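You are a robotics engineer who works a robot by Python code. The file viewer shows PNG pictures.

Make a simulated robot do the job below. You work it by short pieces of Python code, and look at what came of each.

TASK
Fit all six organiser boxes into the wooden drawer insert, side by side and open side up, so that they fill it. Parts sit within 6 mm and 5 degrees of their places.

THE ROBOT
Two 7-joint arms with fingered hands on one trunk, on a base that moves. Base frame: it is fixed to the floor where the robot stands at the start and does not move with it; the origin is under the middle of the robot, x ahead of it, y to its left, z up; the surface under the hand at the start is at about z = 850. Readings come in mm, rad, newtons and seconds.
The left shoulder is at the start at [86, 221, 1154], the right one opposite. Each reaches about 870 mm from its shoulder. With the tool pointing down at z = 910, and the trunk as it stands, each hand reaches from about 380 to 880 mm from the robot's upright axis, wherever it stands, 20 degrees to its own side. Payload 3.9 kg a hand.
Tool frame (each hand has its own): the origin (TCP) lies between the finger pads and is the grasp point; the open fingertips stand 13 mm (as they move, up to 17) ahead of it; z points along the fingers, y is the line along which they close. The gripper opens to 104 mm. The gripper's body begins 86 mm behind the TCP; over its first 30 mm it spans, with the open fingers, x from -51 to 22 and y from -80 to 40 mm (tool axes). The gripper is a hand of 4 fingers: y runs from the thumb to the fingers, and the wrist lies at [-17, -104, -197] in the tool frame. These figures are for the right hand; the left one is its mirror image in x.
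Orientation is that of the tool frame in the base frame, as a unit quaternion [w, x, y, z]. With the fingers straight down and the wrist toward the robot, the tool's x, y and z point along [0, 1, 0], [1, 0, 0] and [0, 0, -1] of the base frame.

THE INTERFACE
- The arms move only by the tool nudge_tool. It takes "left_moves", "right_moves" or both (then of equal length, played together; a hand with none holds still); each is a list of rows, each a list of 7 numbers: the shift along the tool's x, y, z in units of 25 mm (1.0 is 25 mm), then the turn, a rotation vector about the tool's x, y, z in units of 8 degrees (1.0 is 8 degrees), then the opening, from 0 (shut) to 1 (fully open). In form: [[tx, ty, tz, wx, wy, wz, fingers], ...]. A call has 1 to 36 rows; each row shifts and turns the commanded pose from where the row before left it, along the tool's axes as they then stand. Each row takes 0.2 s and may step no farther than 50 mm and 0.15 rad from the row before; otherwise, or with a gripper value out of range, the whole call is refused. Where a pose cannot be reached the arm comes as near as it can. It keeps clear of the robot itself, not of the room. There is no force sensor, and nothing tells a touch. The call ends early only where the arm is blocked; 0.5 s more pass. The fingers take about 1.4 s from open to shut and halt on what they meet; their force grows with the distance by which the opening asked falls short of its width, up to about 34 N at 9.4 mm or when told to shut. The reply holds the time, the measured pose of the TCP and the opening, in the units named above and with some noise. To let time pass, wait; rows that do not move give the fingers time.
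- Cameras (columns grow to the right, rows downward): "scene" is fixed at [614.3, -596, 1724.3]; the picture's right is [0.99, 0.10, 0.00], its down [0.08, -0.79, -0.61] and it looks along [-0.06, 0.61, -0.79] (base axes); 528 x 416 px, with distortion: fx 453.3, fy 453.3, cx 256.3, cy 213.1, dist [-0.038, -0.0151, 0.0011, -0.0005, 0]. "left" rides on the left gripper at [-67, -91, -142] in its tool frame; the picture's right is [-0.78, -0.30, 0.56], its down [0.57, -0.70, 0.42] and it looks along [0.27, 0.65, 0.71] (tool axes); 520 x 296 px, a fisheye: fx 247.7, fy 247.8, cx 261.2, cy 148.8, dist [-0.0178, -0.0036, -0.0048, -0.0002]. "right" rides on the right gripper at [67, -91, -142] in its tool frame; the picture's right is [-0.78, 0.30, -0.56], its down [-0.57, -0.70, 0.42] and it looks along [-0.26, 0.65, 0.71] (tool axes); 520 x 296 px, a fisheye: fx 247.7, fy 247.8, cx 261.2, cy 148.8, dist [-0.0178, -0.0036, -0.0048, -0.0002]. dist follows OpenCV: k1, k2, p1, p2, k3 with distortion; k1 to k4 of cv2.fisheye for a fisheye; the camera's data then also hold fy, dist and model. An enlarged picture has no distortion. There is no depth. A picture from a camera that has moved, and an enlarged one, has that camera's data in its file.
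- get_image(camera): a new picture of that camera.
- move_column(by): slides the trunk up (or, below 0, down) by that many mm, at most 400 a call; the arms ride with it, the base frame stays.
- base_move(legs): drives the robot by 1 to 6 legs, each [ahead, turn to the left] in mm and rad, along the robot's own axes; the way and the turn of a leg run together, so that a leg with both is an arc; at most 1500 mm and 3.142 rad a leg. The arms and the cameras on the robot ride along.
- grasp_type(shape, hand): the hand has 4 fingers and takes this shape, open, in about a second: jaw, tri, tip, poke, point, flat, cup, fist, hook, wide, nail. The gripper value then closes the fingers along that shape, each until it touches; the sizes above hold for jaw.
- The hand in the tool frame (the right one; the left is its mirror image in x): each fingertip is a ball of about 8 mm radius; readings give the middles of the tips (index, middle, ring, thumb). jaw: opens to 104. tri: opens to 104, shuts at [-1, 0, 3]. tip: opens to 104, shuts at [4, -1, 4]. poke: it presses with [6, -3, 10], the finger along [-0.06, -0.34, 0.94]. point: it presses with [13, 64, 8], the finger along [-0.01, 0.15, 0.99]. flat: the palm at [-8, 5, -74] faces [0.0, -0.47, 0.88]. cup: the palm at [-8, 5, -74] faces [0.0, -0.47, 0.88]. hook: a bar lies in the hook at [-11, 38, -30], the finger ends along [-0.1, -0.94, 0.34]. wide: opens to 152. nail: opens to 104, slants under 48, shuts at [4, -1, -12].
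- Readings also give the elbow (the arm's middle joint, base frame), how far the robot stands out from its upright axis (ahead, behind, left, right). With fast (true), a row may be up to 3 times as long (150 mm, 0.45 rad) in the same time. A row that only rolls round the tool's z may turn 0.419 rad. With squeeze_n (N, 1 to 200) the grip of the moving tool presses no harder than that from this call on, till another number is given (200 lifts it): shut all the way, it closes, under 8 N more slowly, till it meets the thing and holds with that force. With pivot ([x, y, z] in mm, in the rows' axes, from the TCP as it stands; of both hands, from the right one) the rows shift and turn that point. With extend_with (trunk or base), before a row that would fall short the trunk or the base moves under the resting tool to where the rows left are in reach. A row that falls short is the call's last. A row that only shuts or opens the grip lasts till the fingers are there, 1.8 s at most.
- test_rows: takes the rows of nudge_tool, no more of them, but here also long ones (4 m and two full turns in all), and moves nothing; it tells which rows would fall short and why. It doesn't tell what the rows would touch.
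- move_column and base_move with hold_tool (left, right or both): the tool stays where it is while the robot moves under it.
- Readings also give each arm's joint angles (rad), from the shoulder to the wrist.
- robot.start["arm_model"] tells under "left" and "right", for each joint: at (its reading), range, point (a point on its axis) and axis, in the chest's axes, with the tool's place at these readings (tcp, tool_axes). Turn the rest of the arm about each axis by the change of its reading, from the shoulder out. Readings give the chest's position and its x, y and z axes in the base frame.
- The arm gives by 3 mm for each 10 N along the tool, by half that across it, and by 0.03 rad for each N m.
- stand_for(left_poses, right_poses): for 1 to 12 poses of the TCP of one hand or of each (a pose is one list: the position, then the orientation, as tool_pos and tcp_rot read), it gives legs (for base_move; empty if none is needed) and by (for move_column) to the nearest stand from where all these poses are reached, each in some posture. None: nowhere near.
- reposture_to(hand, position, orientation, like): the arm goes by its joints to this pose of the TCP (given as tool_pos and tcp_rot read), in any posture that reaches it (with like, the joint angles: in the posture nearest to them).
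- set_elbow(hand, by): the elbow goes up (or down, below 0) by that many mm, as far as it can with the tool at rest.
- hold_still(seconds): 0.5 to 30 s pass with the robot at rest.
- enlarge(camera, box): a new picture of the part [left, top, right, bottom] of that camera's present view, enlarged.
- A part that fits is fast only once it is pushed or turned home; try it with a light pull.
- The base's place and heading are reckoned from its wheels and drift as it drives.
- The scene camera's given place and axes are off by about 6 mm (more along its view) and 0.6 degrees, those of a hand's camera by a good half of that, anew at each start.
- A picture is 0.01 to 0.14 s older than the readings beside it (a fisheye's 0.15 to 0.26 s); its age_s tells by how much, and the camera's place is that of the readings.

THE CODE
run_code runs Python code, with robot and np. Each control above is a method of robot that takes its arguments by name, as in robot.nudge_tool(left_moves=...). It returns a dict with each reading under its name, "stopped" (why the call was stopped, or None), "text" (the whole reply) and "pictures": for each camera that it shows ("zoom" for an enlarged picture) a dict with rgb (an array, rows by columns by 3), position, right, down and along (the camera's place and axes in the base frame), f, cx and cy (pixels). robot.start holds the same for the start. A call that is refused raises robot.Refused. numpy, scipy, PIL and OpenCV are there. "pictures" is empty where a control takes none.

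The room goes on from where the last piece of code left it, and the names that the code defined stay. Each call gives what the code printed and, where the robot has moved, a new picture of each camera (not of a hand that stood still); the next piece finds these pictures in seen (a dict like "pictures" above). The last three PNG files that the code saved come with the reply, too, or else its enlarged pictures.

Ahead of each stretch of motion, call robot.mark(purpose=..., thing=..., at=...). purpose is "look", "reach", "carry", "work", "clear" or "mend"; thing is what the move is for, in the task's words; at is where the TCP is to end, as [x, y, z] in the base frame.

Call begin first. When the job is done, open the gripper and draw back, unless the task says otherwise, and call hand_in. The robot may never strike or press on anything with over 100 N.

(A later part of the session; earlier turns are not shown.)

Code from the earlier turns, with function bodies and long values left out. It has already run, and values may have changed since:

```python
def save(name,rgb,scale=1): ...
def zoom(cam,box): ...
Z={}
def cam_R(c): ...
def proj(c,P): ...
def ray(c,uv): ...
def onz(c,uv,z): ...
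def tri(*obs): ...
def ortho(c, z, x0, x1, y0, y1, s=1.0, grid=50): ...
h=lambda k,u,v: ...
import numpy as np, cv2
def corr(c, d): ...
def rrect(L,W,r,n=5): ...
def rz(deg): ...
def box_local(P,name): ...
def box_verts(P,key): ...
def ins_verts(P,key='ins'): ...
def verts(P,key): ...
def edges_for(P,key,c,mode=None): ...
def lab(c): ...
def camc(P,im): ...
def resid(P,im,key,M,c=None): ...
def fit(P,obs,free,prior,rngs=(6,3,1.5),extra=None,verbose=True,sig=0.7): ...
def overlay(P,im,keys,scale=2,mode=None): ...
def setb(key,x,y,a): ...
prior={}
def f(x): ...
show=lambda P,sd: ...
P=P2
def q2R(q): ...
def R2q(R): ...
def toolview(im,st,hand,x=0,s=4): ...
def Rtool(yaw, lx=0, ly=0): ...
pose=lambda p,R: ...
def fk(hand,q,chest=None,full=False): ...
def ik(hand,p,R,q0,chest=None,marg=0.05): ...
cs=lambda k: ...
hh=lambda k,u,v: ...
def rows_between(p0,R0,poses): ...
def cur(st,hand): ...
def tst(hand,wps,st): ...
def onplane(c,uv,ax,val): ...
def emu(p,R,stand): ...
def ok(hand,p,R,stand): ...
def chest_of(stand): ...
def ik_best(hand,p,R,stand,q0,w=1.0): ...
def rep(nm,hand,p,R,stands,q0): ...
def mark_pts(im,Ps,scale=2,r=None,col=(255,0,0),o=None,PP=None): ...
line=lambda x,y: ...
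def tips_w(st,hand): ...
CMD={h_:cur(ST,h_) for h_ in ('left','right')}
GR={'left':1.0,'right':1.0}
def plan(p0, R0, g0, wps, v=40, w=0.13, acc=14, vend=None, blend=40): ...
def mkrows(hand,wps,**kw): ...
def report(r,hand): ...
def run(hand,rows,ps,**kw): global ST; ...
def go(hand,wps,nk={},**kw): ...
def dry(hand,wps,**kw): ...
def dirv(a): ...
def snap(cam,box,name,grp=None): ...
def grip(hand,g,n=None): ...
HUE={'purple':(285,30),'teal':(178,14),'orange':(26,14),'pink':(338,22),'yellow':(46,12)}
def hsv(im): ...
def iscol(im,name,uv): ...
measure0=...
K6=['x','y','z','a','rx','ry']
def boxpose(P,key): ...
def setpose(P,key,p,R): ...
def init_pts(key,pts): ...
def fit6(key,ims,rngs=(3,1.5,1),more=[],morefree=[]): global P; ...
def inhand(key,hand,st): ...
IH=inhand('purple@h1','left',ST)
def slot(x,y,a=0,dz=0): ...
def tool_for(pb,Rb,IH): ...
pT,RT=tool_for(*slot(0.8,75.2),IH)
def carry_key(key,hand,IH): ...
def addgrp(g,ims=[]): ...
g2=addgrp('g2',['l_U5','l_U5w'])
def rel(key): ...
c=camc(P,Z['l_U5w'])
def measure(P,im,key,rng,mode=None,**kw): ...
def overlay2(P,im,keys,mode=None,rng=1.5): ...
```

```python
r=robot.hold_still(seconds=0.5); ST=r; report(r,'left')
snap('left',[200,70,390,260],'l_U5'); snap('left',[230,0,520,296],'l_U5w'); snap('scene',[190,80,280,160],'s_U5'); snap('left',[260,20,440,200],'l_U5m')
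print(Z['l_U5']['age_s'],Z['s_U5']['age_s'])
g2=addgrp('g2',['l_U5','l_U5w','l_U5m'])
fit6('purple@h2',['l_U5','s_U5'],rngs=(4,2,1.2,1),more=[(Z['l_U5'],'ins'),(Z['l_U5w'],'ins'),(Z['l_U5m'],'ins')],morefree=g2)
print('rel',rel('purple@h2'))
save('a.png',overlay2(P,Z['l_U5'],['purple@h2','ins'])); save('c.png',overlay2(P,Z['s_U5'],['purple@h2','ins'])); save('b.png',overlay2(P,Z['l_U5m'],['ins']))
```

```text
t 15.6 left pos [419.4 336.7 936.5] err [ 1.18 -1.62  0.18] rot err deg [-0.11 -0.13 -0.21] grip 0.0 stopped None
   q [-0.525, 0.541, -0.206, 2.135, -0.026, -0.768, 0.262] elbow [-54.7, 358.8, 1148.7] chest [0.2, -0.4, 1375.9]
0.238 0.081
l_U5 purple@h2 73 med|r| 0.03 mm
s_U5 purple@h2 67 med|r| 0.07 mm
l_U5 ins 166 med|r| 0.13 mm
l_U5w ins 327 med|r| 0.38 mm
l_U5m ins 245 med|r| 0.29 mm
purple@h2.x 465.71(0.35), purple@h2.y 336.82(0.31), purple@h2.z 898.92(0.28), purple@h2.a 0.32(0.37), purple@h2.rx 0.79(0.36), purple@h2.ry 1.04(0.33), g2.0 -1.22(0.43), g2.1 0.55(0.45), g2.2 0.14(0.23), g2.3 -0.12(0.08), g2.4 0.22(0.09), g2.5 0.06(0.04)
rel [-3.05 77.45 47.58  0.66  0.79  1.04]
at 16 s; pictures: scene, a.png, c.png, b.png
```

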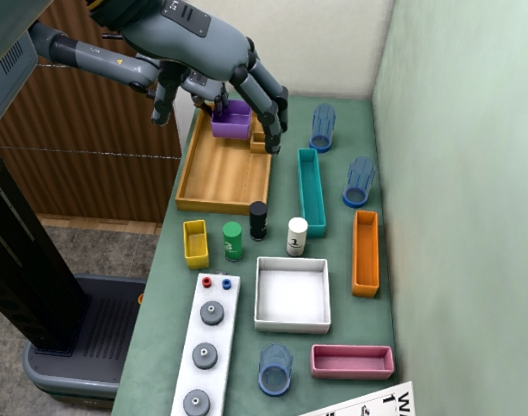

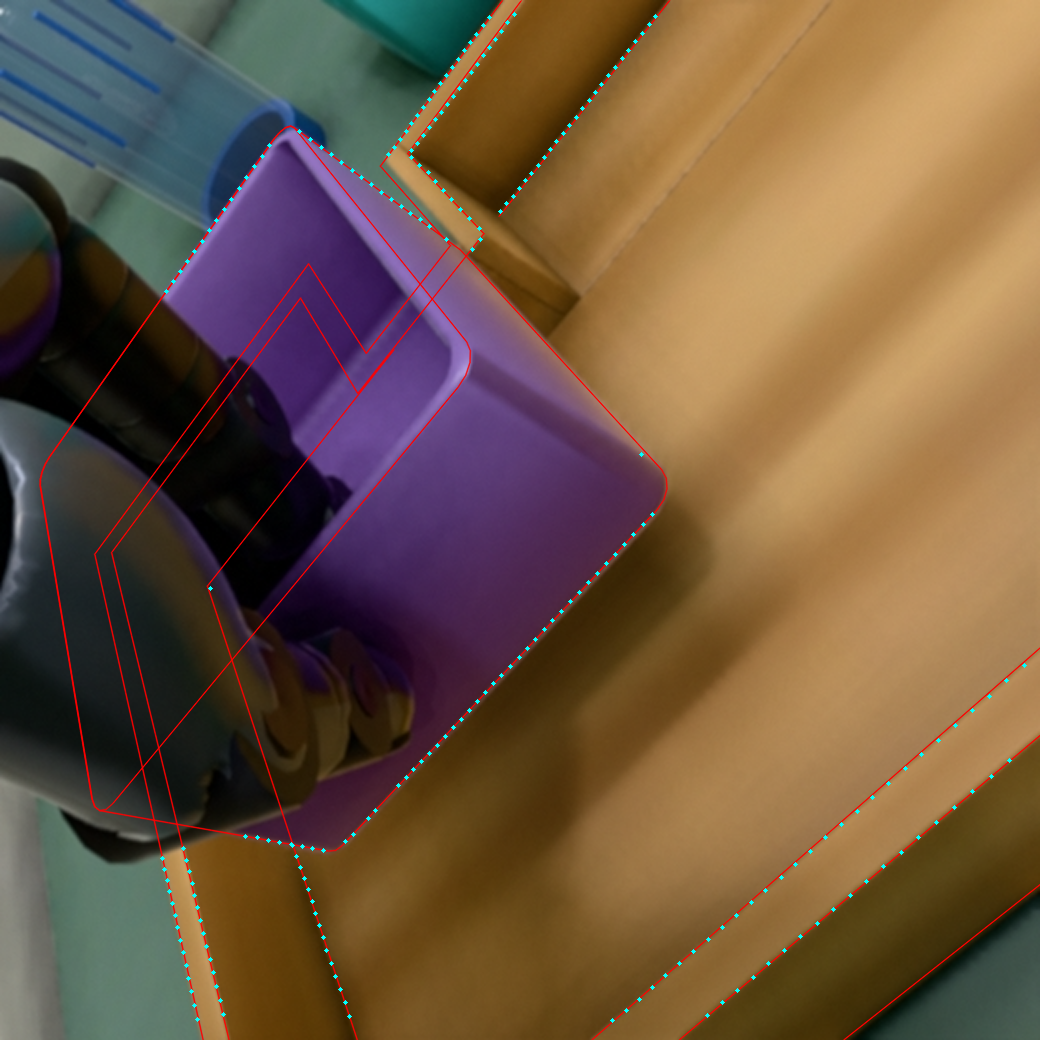

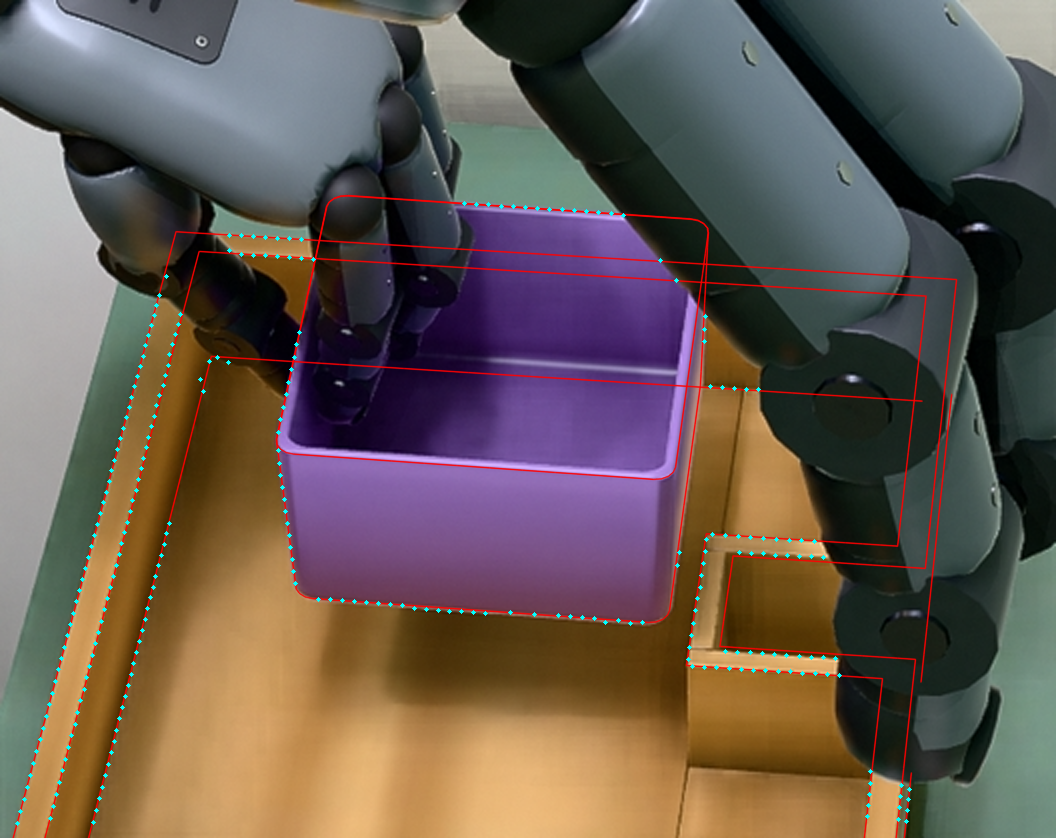

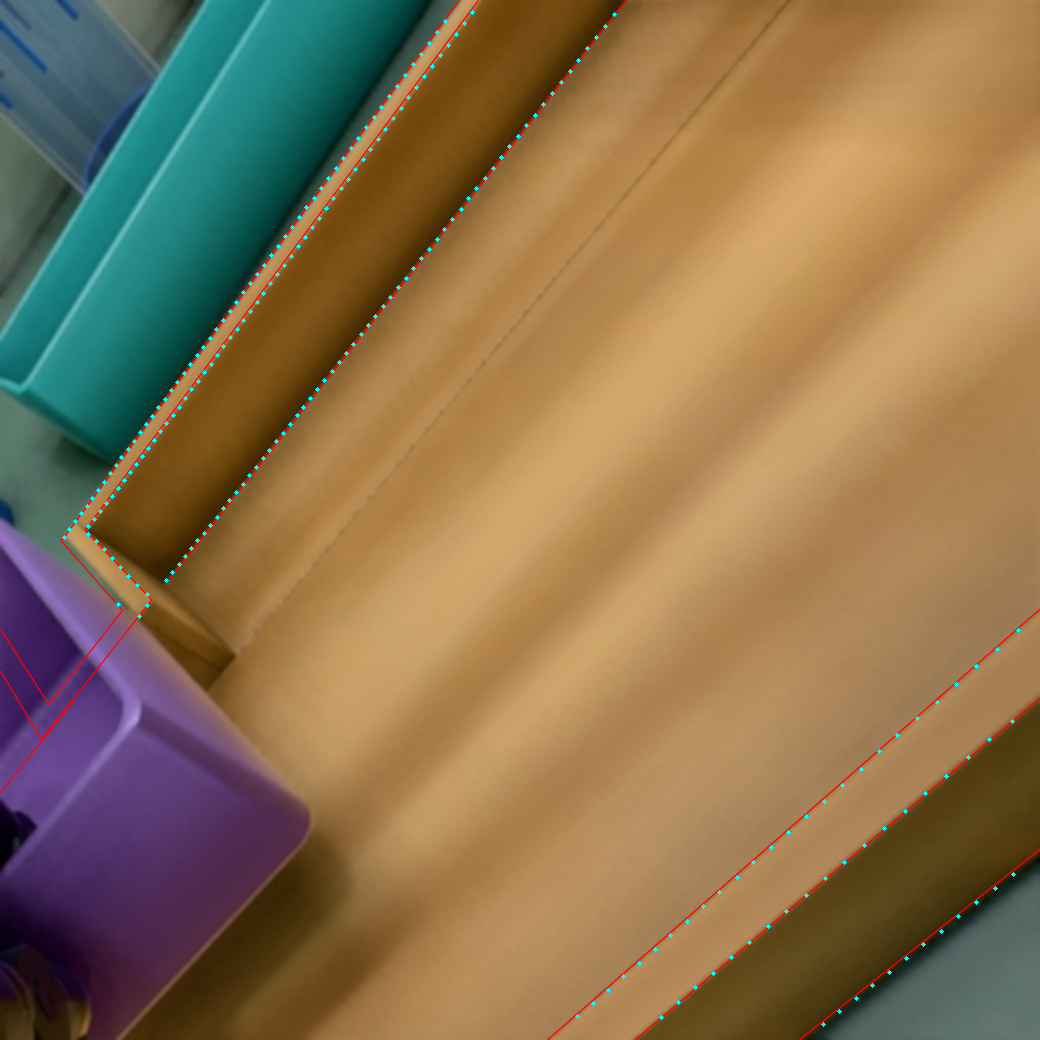

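```python
def ins_verts(P,key='ins'):
    A=P['iA']/2; B=P['iB']/2; t=P['it']; tn=P.get('tn',6.0); H=P['ih']; f=P['ft']; nx=P['nx']; n0=P['n0']; n1=P['n1']
    top_in=[(-A,-B),(A,-B),(A,n0),(nx,n0),(nx,n1),(A,n1),(A,B),(-A,B)]
    top_out=[(-A-t,-B-t),(A+t,-B-t),(A+t,n0+tn),(nx+tn,n0+tn),(nx+tn,n1-tn),(A+t,n1-tn),(A+t,B+t),(-A-t,B+t)]
    V=[(x,y,H) for x,y in top_in]+[(x,y,H) for x,y in top_out]+[(x,y,f) for x,y in top_in]+[(x,y,0) for x,y in top_out]
    return np.array(V,float)@rz(P[key+'.a']).T+[P[key+'.x'],P[key+'.y'],P['zt']]
def cmd_for(key,hand,pb2,Rb2,base=None):
    pb,Rb=boxpose(P,key); D=Rb2@Rb.T; p,R=base or CMD[hand]
    return pb2+D@(p-pb),D@R
def go(hand,wps,nk={},rest=1,**kw):
    rows,ps=mkrows(hand,wps,**kw); rows+= [[0,0,0,0,0,0,rows[-1][6]]]*rest; print(len(rows),'rows'); return run(hand,rows,ps,**nk)
w1=cmd_for('purple@h2','left',*slot(-1.5,75.2,0,30)); w2=cmd_for('purple@h2','left',*slot(-1,75.2,0,6)); w3=cmd_for('purple@h2','left',*slot(0.8,75.2,0,-0.5))
robot.mark(purpose='carry',thing='purple organiser box',at=[float(v) for v in w3[0]])
IH=inhand('purple@h2','left',ST)
r=go('left',[(*w1,0,5),(*w2,0,3),(*w3,0)],v=12,acc=7,vend=3,rest=2)
snap('left',[200,70,390,260],'l_U6'); snap('left',[230,0,520,296],'l_U6w'); snap('scene',[190,85,280,165],'s_U6')
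g3=addgrp('g3',['l_U6','l_U6w']); carry_key('purple@h3','left',IH)
fit6('purple@h3',['l_U6','s_U6'],rngs=(3,2,1.2,1),more=[(Z['l_U6'],'ins'),(Z['l_U6w'],'ins')],morefree=g3)
print('rel',rel('purple@h3'))
save('a.png',overlay2(P,Z['l_U6'],['purple@h3','ins'])); save('c.png',overlay2(P,Z['s_U6'],['purple@h3','ins']))
```

```text
9 rows
t 17.4 left pos [423.1 335.2 889.9] err [ 1.69 -1.91  2.56] rot err deg [0.01 0.02 0.05] grip 0.0 stopped None
   q [-0.494, 0.48, -0.23, 1.976, -0.068, -0.632, 0.253] elbow [-50.4, 342.5, 1140.7] chest [0.3, -0.8, 1376.0]
l_U6 purple@h3 25 med|r| 0.10 mm
s_U6 purple@h3 46 med|r| 0.07 mm
l_U6 ins 151 med|r| 0.16 mm
l_U6w ins 367 med|r| 0.32 mm
purple@h3.x 470.09(0.51), purple@h3.y 334.51(0.48), purple@h3.z 854.35(0.53), purple@h3.a -0.25(0.41), purple@h3.rx 0.24(0.54), purple@h3.ry 0.20(0.82), g3.0 -0.62(0.43), g3.1 -0.42(0.53), g3.2 -0.58(0.28), g3.3 -0.08(0.10), g3.4 0.20(0.09), g3.5 0.01(0.06)
rel [ 1.35 75.16  3.    0.08  0.24  0.2 ]
at 17 s; pictures: scene, left, a.png, c.png
```

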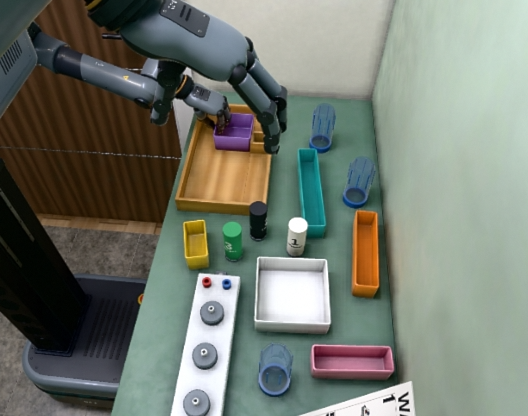

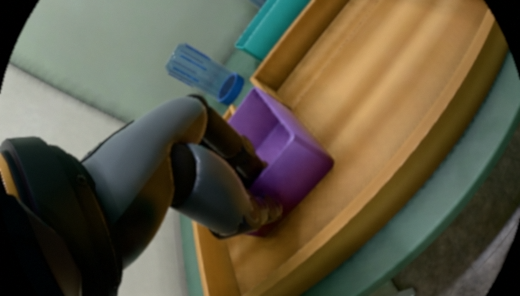

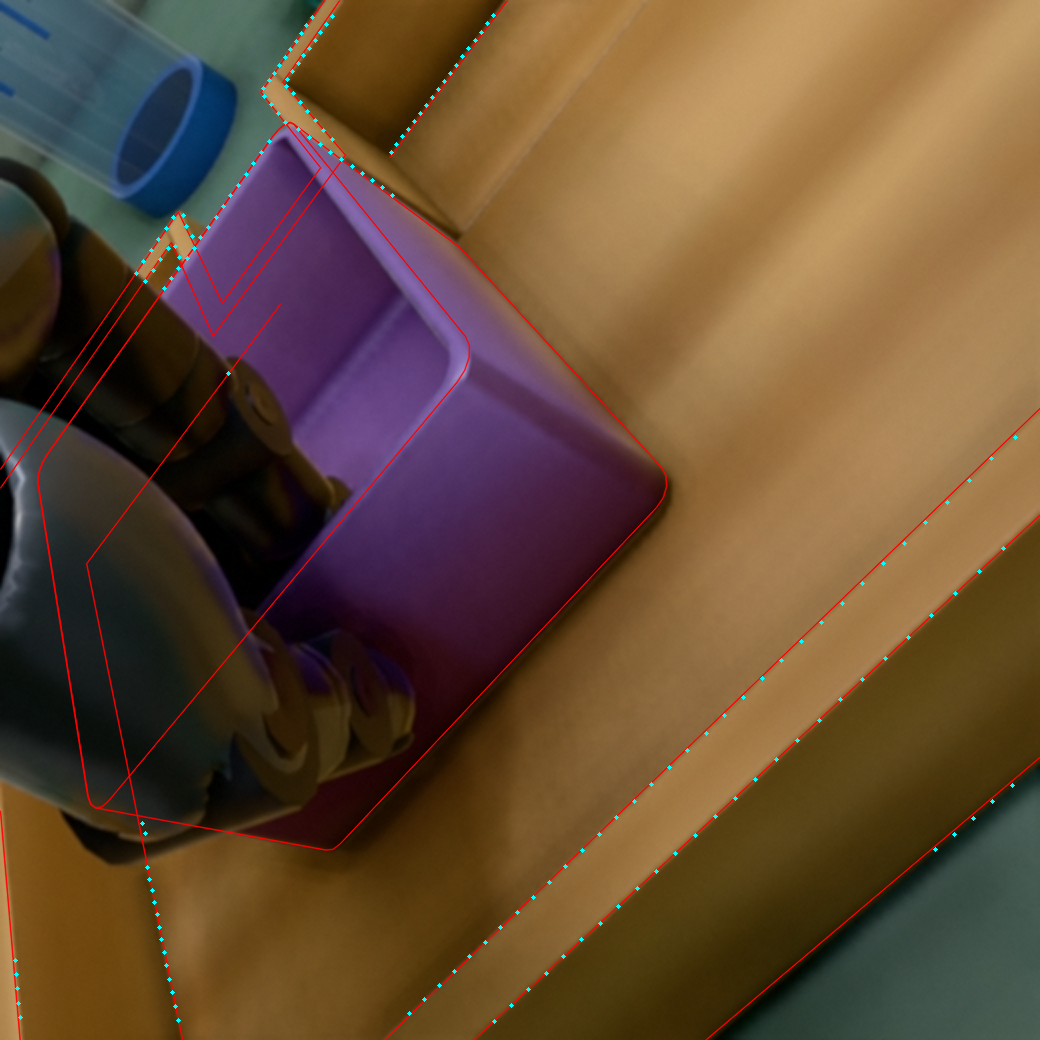

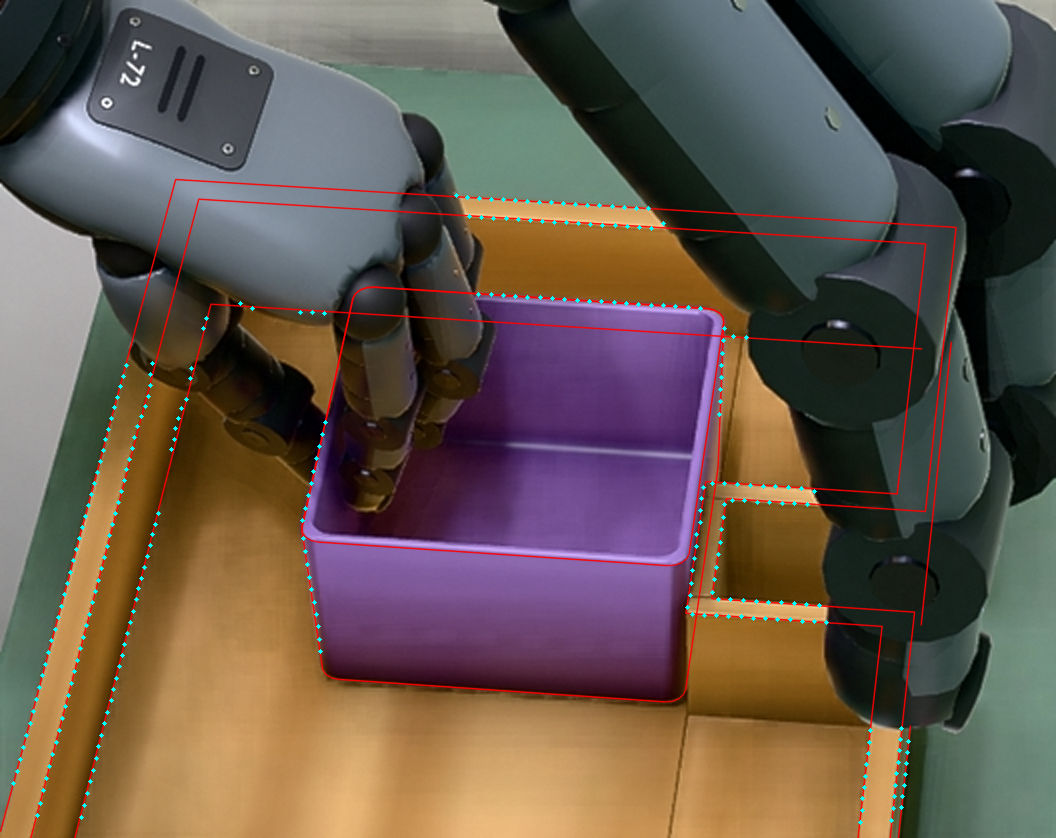

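```python
p,R=CMD['left']
r=go('left',[(p+[-0.3,0,-3.5],R,0)],v=4,acc=3,rest=0)
robot.mark(purpose='clear',thing='purple organiser box',at=[float(v) for v in p+[0,0,60]])
r=grip('left',0.3)
snap('scene',[190,85,280,165],'s_U7'); snap('left',[200,70,390,260],'l_U7'); snap('left',[230,0,520,296],'l_U7w')
pb,Rb=slot(1,75.2); setpose(P,'purple@h4',pb,Rb); g4=addgrp('g4',['l_U7','l_U7w'])
fit6('purple@h4',['l_U7','s_U7'],rngs=(3,2,1.2,1),more=[(Z['l_U7'],'ins'),(Z['l_U7w'],'ins')],morefree=g4)
print('rel',rel('purple@h4'))
save('a.png',overlay2(P,Z['l_U7'],['purple@h4','ins'])); save('c.png',overlay2(P,Z['s_U7'],['purple@h4','ins']))
```

```text
2 rows
t 18.0 left pos [422.9 335.1 889.6] err [ 1.79 -2.01  5.76] rot err deg [ 0.07 -0.23  0.03] grip 0.0 stopped None
   q [-0.496, 0.478, -0.23, 1.972, -0.072, -0.625, 0.253] elbow [-50.4, 342.5, 1140.7] chest [-0.9, -0.5, 1376.4]
t 19.4 left pos [422.9 337.3 883.5] err [ 1.79  0.19 -0.34] rot err deg [-0.07  0.1   0.05] grip 33.2 stopped None
   q [-0.496, 0.473, -0.232, 1.96, -0.073, -0.616, 0.253] elbow [-49.6, 343.5, 1137.0] chest [-0.3, 0.1, 1376.4]
[[-9.2, 24.5, 4.4], [10.6, 24.7, 4.6], [31.6, 22.4, -0.8], [0.1, -24.5, 2.1]]
l_U7 purple@h4 26 med|r| 0.22 mm
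s_U7 purple@h4 45 med|r| 0.18 mm
l_U7 ins 140 med|r| 0.21 mm
l_U7w ins 394 med|r| 0.31 mm
purple@h4.x 468.59(0.67), purple@h4.y 335.59(0.54), purple@h4.z 852.17(0.76), purple@h4.a -2.74(0.43), purple@h4.rx -1.75(0.79), purple@h4.ry -1.48(1.19), g4.0 -0.26(0.52), g4.1 0.56(0.64), g4.2 0.02(0.34), g4.3 -0.12(0.11), g4.4 0.10(0.10), g4.5 -0.00(0.07)
rel [-0.16 76.23  0.83 -2.4  -1.75 -1.48]
at 19 s; pictures: scene, left, a.png, c.png
```

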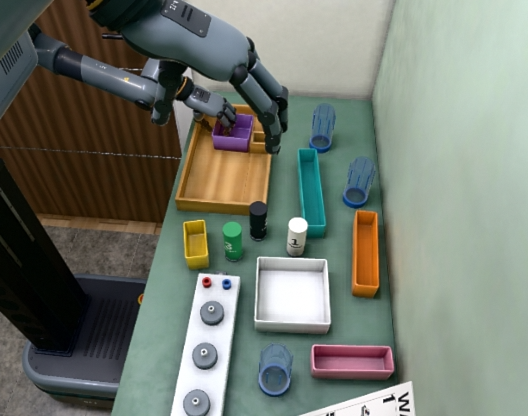

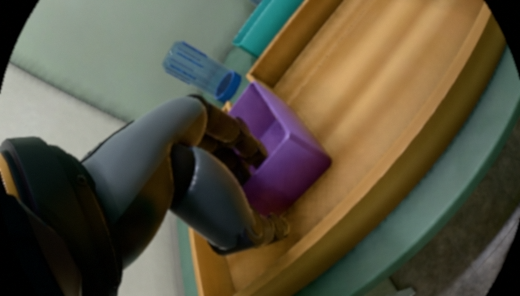

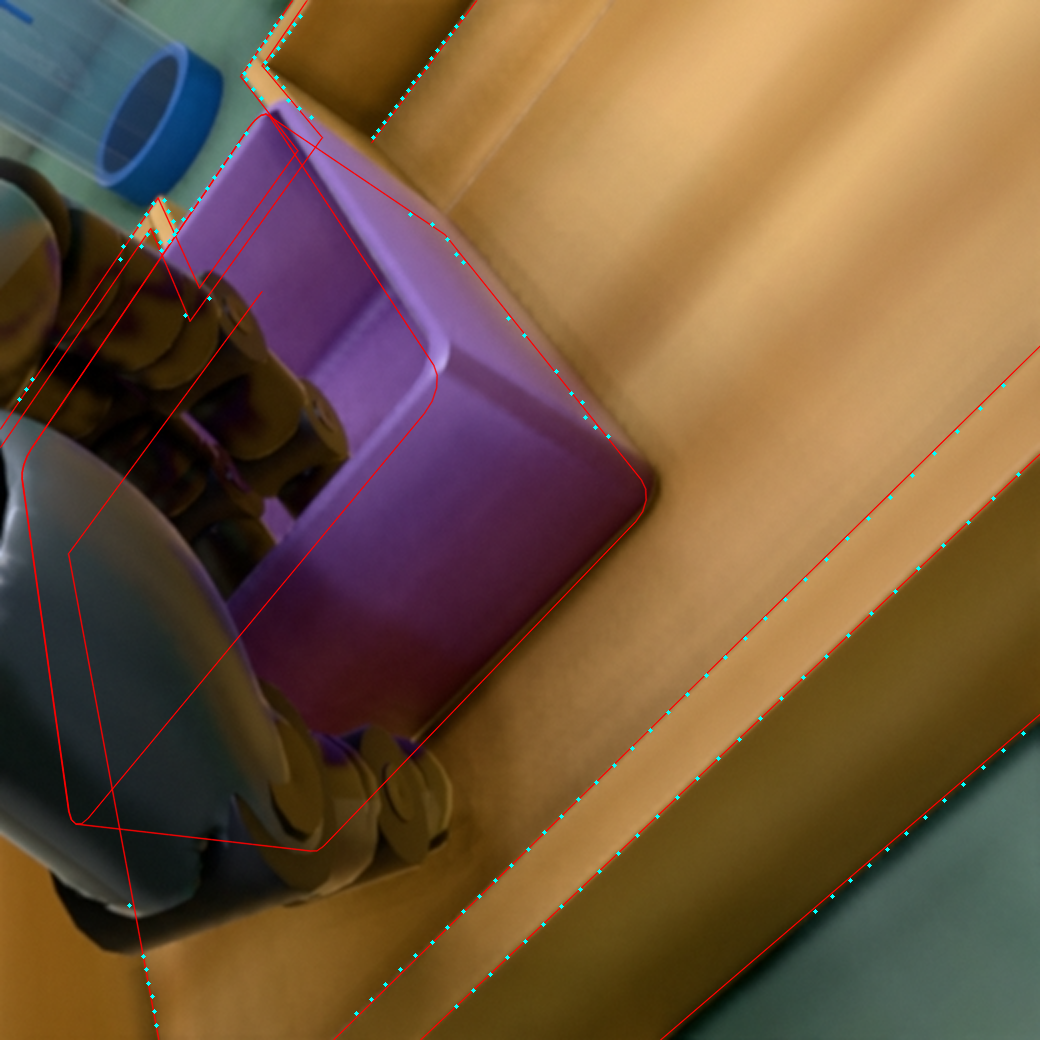

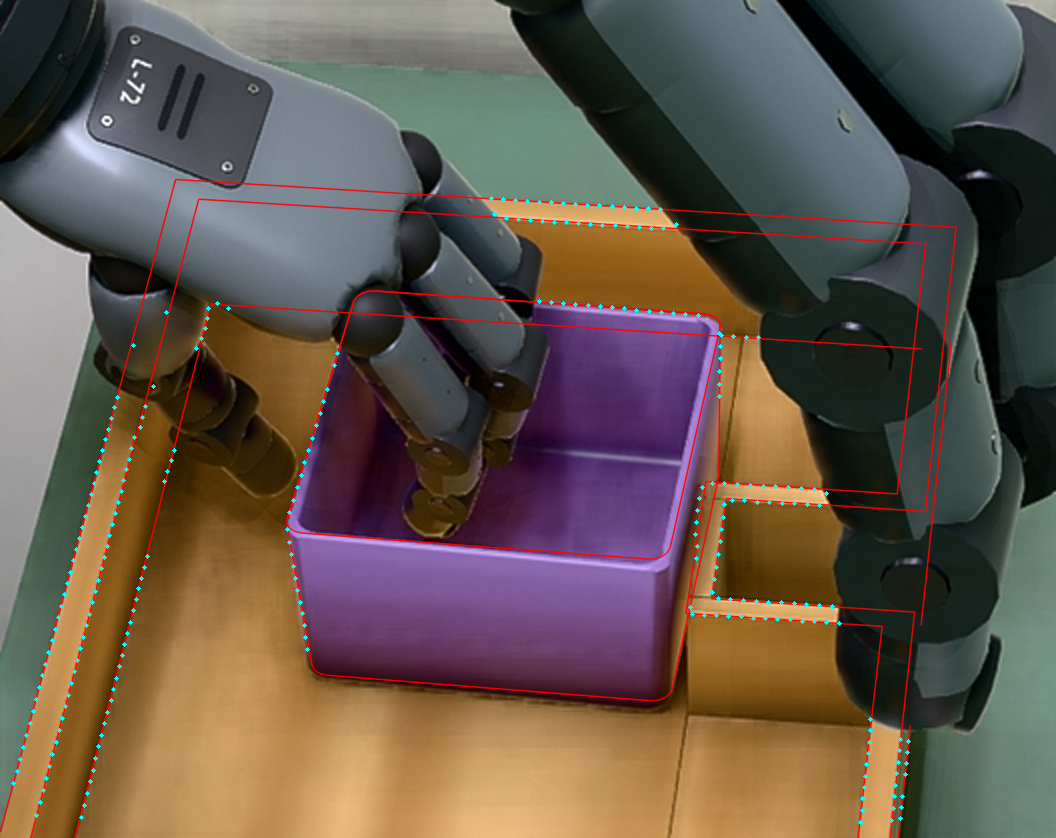

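```python
HUE['purple']=(305,60)
def iscol(im,name,uv):
    H_=hsv(im); u=np.clip(uv[:,0].round().astype(int),0,H_.shape[1]-1); v=np.clip(uv[:,1].round().astype(int),0,H_.shape[0]-1); c=H_[v,u]
    if name=='white': return (c[:,1]<.3)&(c[:,2]>.42)
    if name=='ins': return (abs((c[:,0]-36+180)%360-180)<14)&(c[:,1]>.25)&(c[:,2]>.2)
    h0,dh=HUE[name]; return (abs((c[:,0]-h0+180)%360-180)<dh)&(c[:,1]>(.45 if name=='teal' else .15))&(c[:,2]>.14)
r=robot.hold_still(seconds=0.5); ST=r
snap('scene',[200,95,270,160],'s_U7'); snap('left',[200,70,390,260],'l_U7'); snap('left',[230,0,520,296],'l_U7w'); g4=addgrp('g4',['l_U7','l_U7w'])
def fit3(key,ims,rngs=(2,1.2,1),more=[],morefree=[],z=True):
    global P
    fr=[key+'.'+k for k in (['x','y','a','z'] if z else ['x','y','a'])]; P[key+'.rx']=0; P[key+'.ry']=0
    P,sd=fit(P,[(Z[k],key) if isinstance(k,str) else (Z[k[0]],key,k[1]) for k in ims]+more,fr+morefree,prior,rngs=rngs); show(P,sd)
pb,Rb=slot(-0.8,74.5,-2.4,2.7); setpose(P,'purple@h4',pb,Rb)
fit3('purple@h4',['l_U7','s_U7',('s_U7','top'),('l_U7','top')],more=[(Z['l_U7'],'ins'),(Z['l_U7w'],'ins')],morefree=g4)
print('rel',rel('purple@h4'))
save('a.png',overlay2(P,Z['l_U7'],['purple@h4','ins'])); save('c.png',overlay2(P,Z['s_U7'],['purple@h4','ins']))
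```

```text
l_U7 purple@h4 57 med|r| 0.11 mm
s_U7 purple@h4 92 med|r| 0.15 mm
s_U7 purple@h4 93 med|r| 0.10 mm
l_U7 purple@h4 58 med|r| 0.04 mm
l_U7 ins 117 med|r| 0.17 mm
l_U7w ins 362 med|r| 0.30 mm
purple@h4.x 468.21(0.10), purple@h4.y 333.85(0.22), purple@h4.a -2.77(0.16), purple@h4.z 853.72(0.17), g4.0 1.05(0.30), g4.1 -0.41(0.46), g4.2 0.13(0.35), g4.3 -0.12(0.10), g4.4 0.02(0.08), g4.5 0.03(0.07)
rel [-0.52 74.49  2.38 -2.43  0.    0.  ]
at 20 s; pictures: scene, a.png, c.png
```

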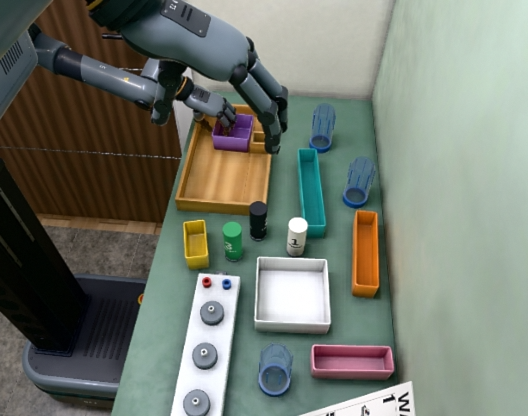

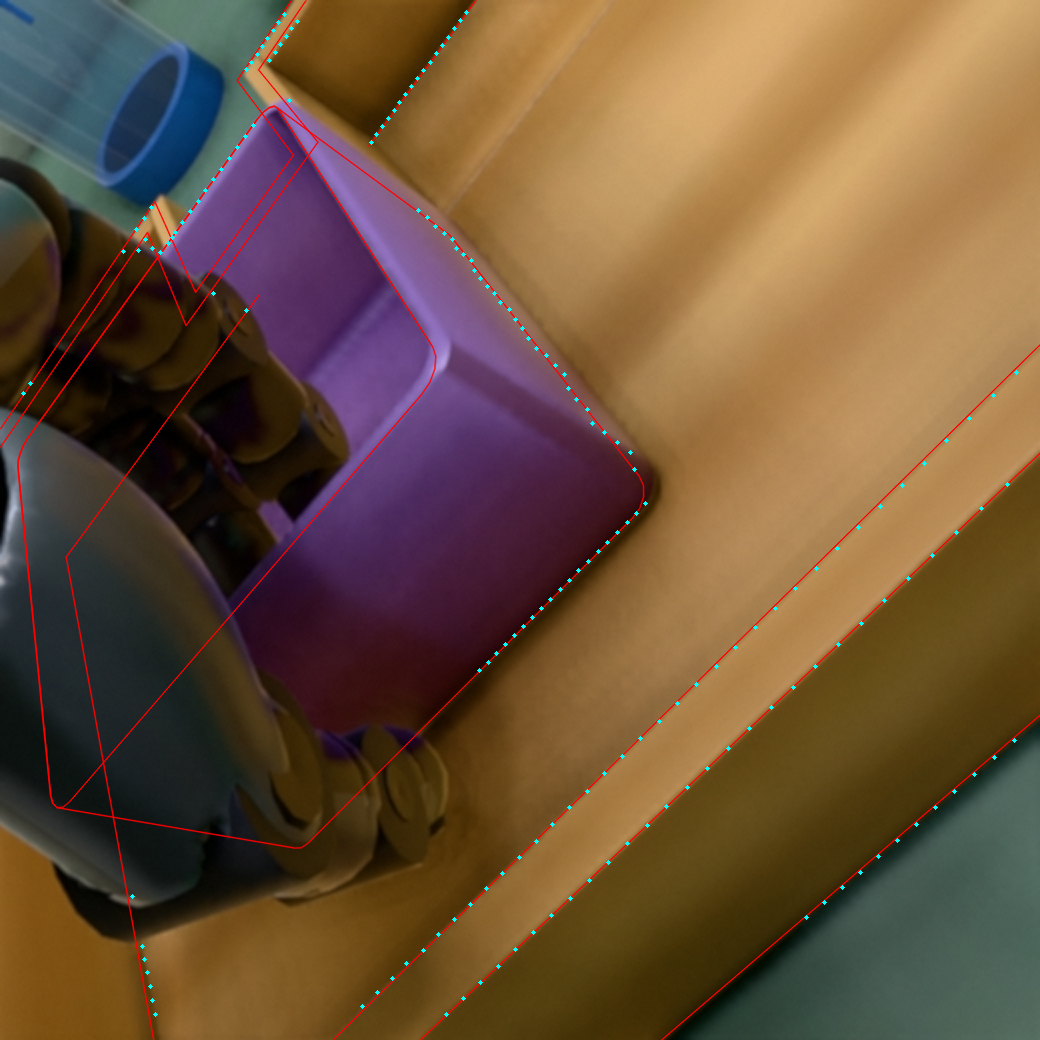

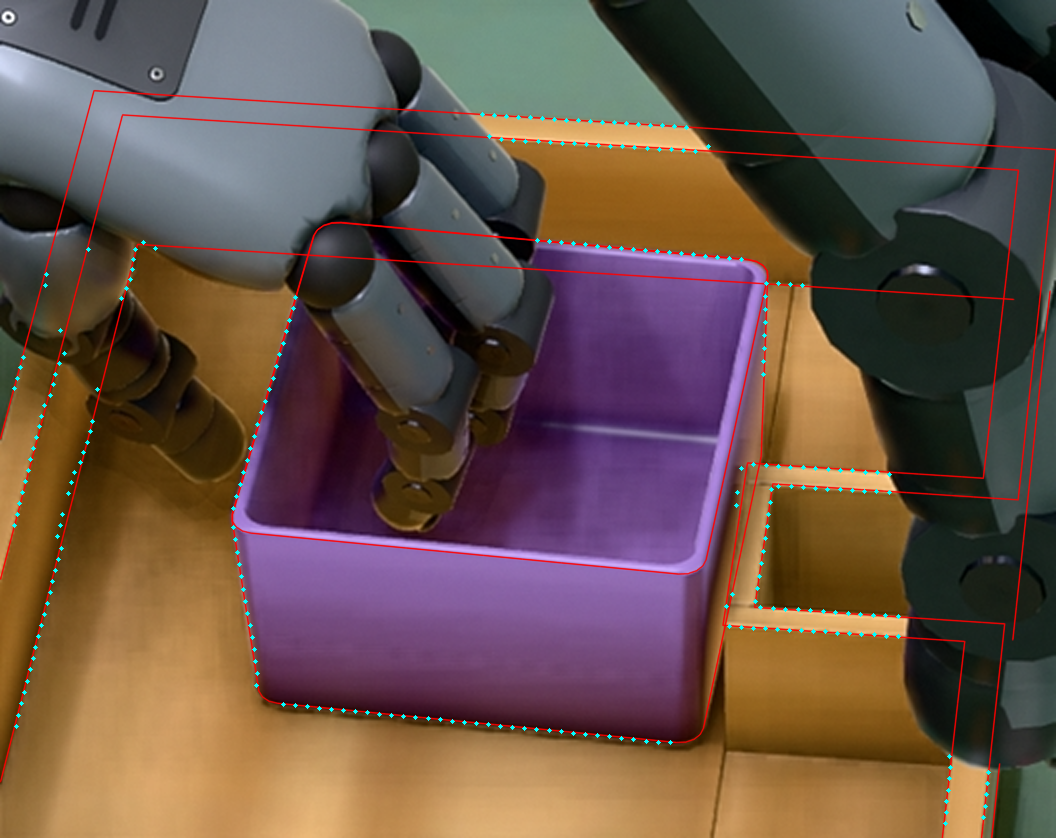

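```python
SEAT=2.5
setpose(P,'purple@in',*slot(-0.5,74.5,-2.4,SEAT))
pTe=np.array([P['teal.x'],P['teal.y'],0.]); RTe=Rtool(P['teal.a']-90)
hov=pTe+[-18,0,945]
p,R=CMD['left']
wps=[(p+[0,0,55],R,.3,30),(np.array([560,235,975.]),Rtool(3,0,5),.8,80),(hov,RTe,1.0)]
dry('left',wps)
robot.mark(purpose='reach',thing='teal organiser box',at=[float(pTe[0]),float(pTe[1]),893.])
r=go('left',wps,v=38,acc=12,rest=0)
r=robot.grasp_type(shape='tri',hand='left'); ST=r; GR['left']=1.0; report(r,'left'); print(r['left_fingertips'],r['left_shape'])
snap('left',[200,0,520,296],'l_T1w'); snap('left',[200,60,420,280],'l_T1'); snap('scene',[250,90,380,245],'s_T1')
save('a.png',overlay(P,Z['l_T1'],['teal'])); save('b.png',overlay(P,Z['l_U2'],['purple'])); save('c.png',mark_pts(Z['s_T1'],tips_w(ST,'left'),r=8,o=overlay(P,Z['s_T1'],['teal'])))
```

```text
12 every row is in reach
left fingertips at the last pose, as now bent (base frame): [[689.0, 136.0, 942.0], [687.0, 156.0, 942.0], [684.0, 176.0, 946.0], [639.0, 141.0, 944.0]]
13 rows
t 23.1 left pos [662.7 143.3 944.8] err [-0.56 -0.35 -0.2 ] rot err deg [-0.01  0.16  0.2 ] grip 100.0 stopped None
   q [0.45, 0.209, -0.464, 1.312, -0.005, -1.089, 0.698] elbow [227.7, 254.4, 1132.1] chest [0.9, -0.8, 1377.6]
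t 24.0 left pos [662.5 143.6 944.7] err [-0.76 -0.05 -0.3 ] rot err deg [-0.01  0.16  0.2 ] grip 97.1 stopped None
   q [0.449, 0.209, -0.464, 1.312, -0.005, -1.089, 0.698] elbow [225.7, 256.8, 1133.4] chest [1.0, -0.9, 1377.6]
[[-12.5, 59.4, 2.9], [10.9, 59.7, 3.7], [30.0, -8.3, -50.0], [-0.4, -58.8, 0.6]] tri
at 24 s; pictures: scene, left, a.png, b.png, c.png
```

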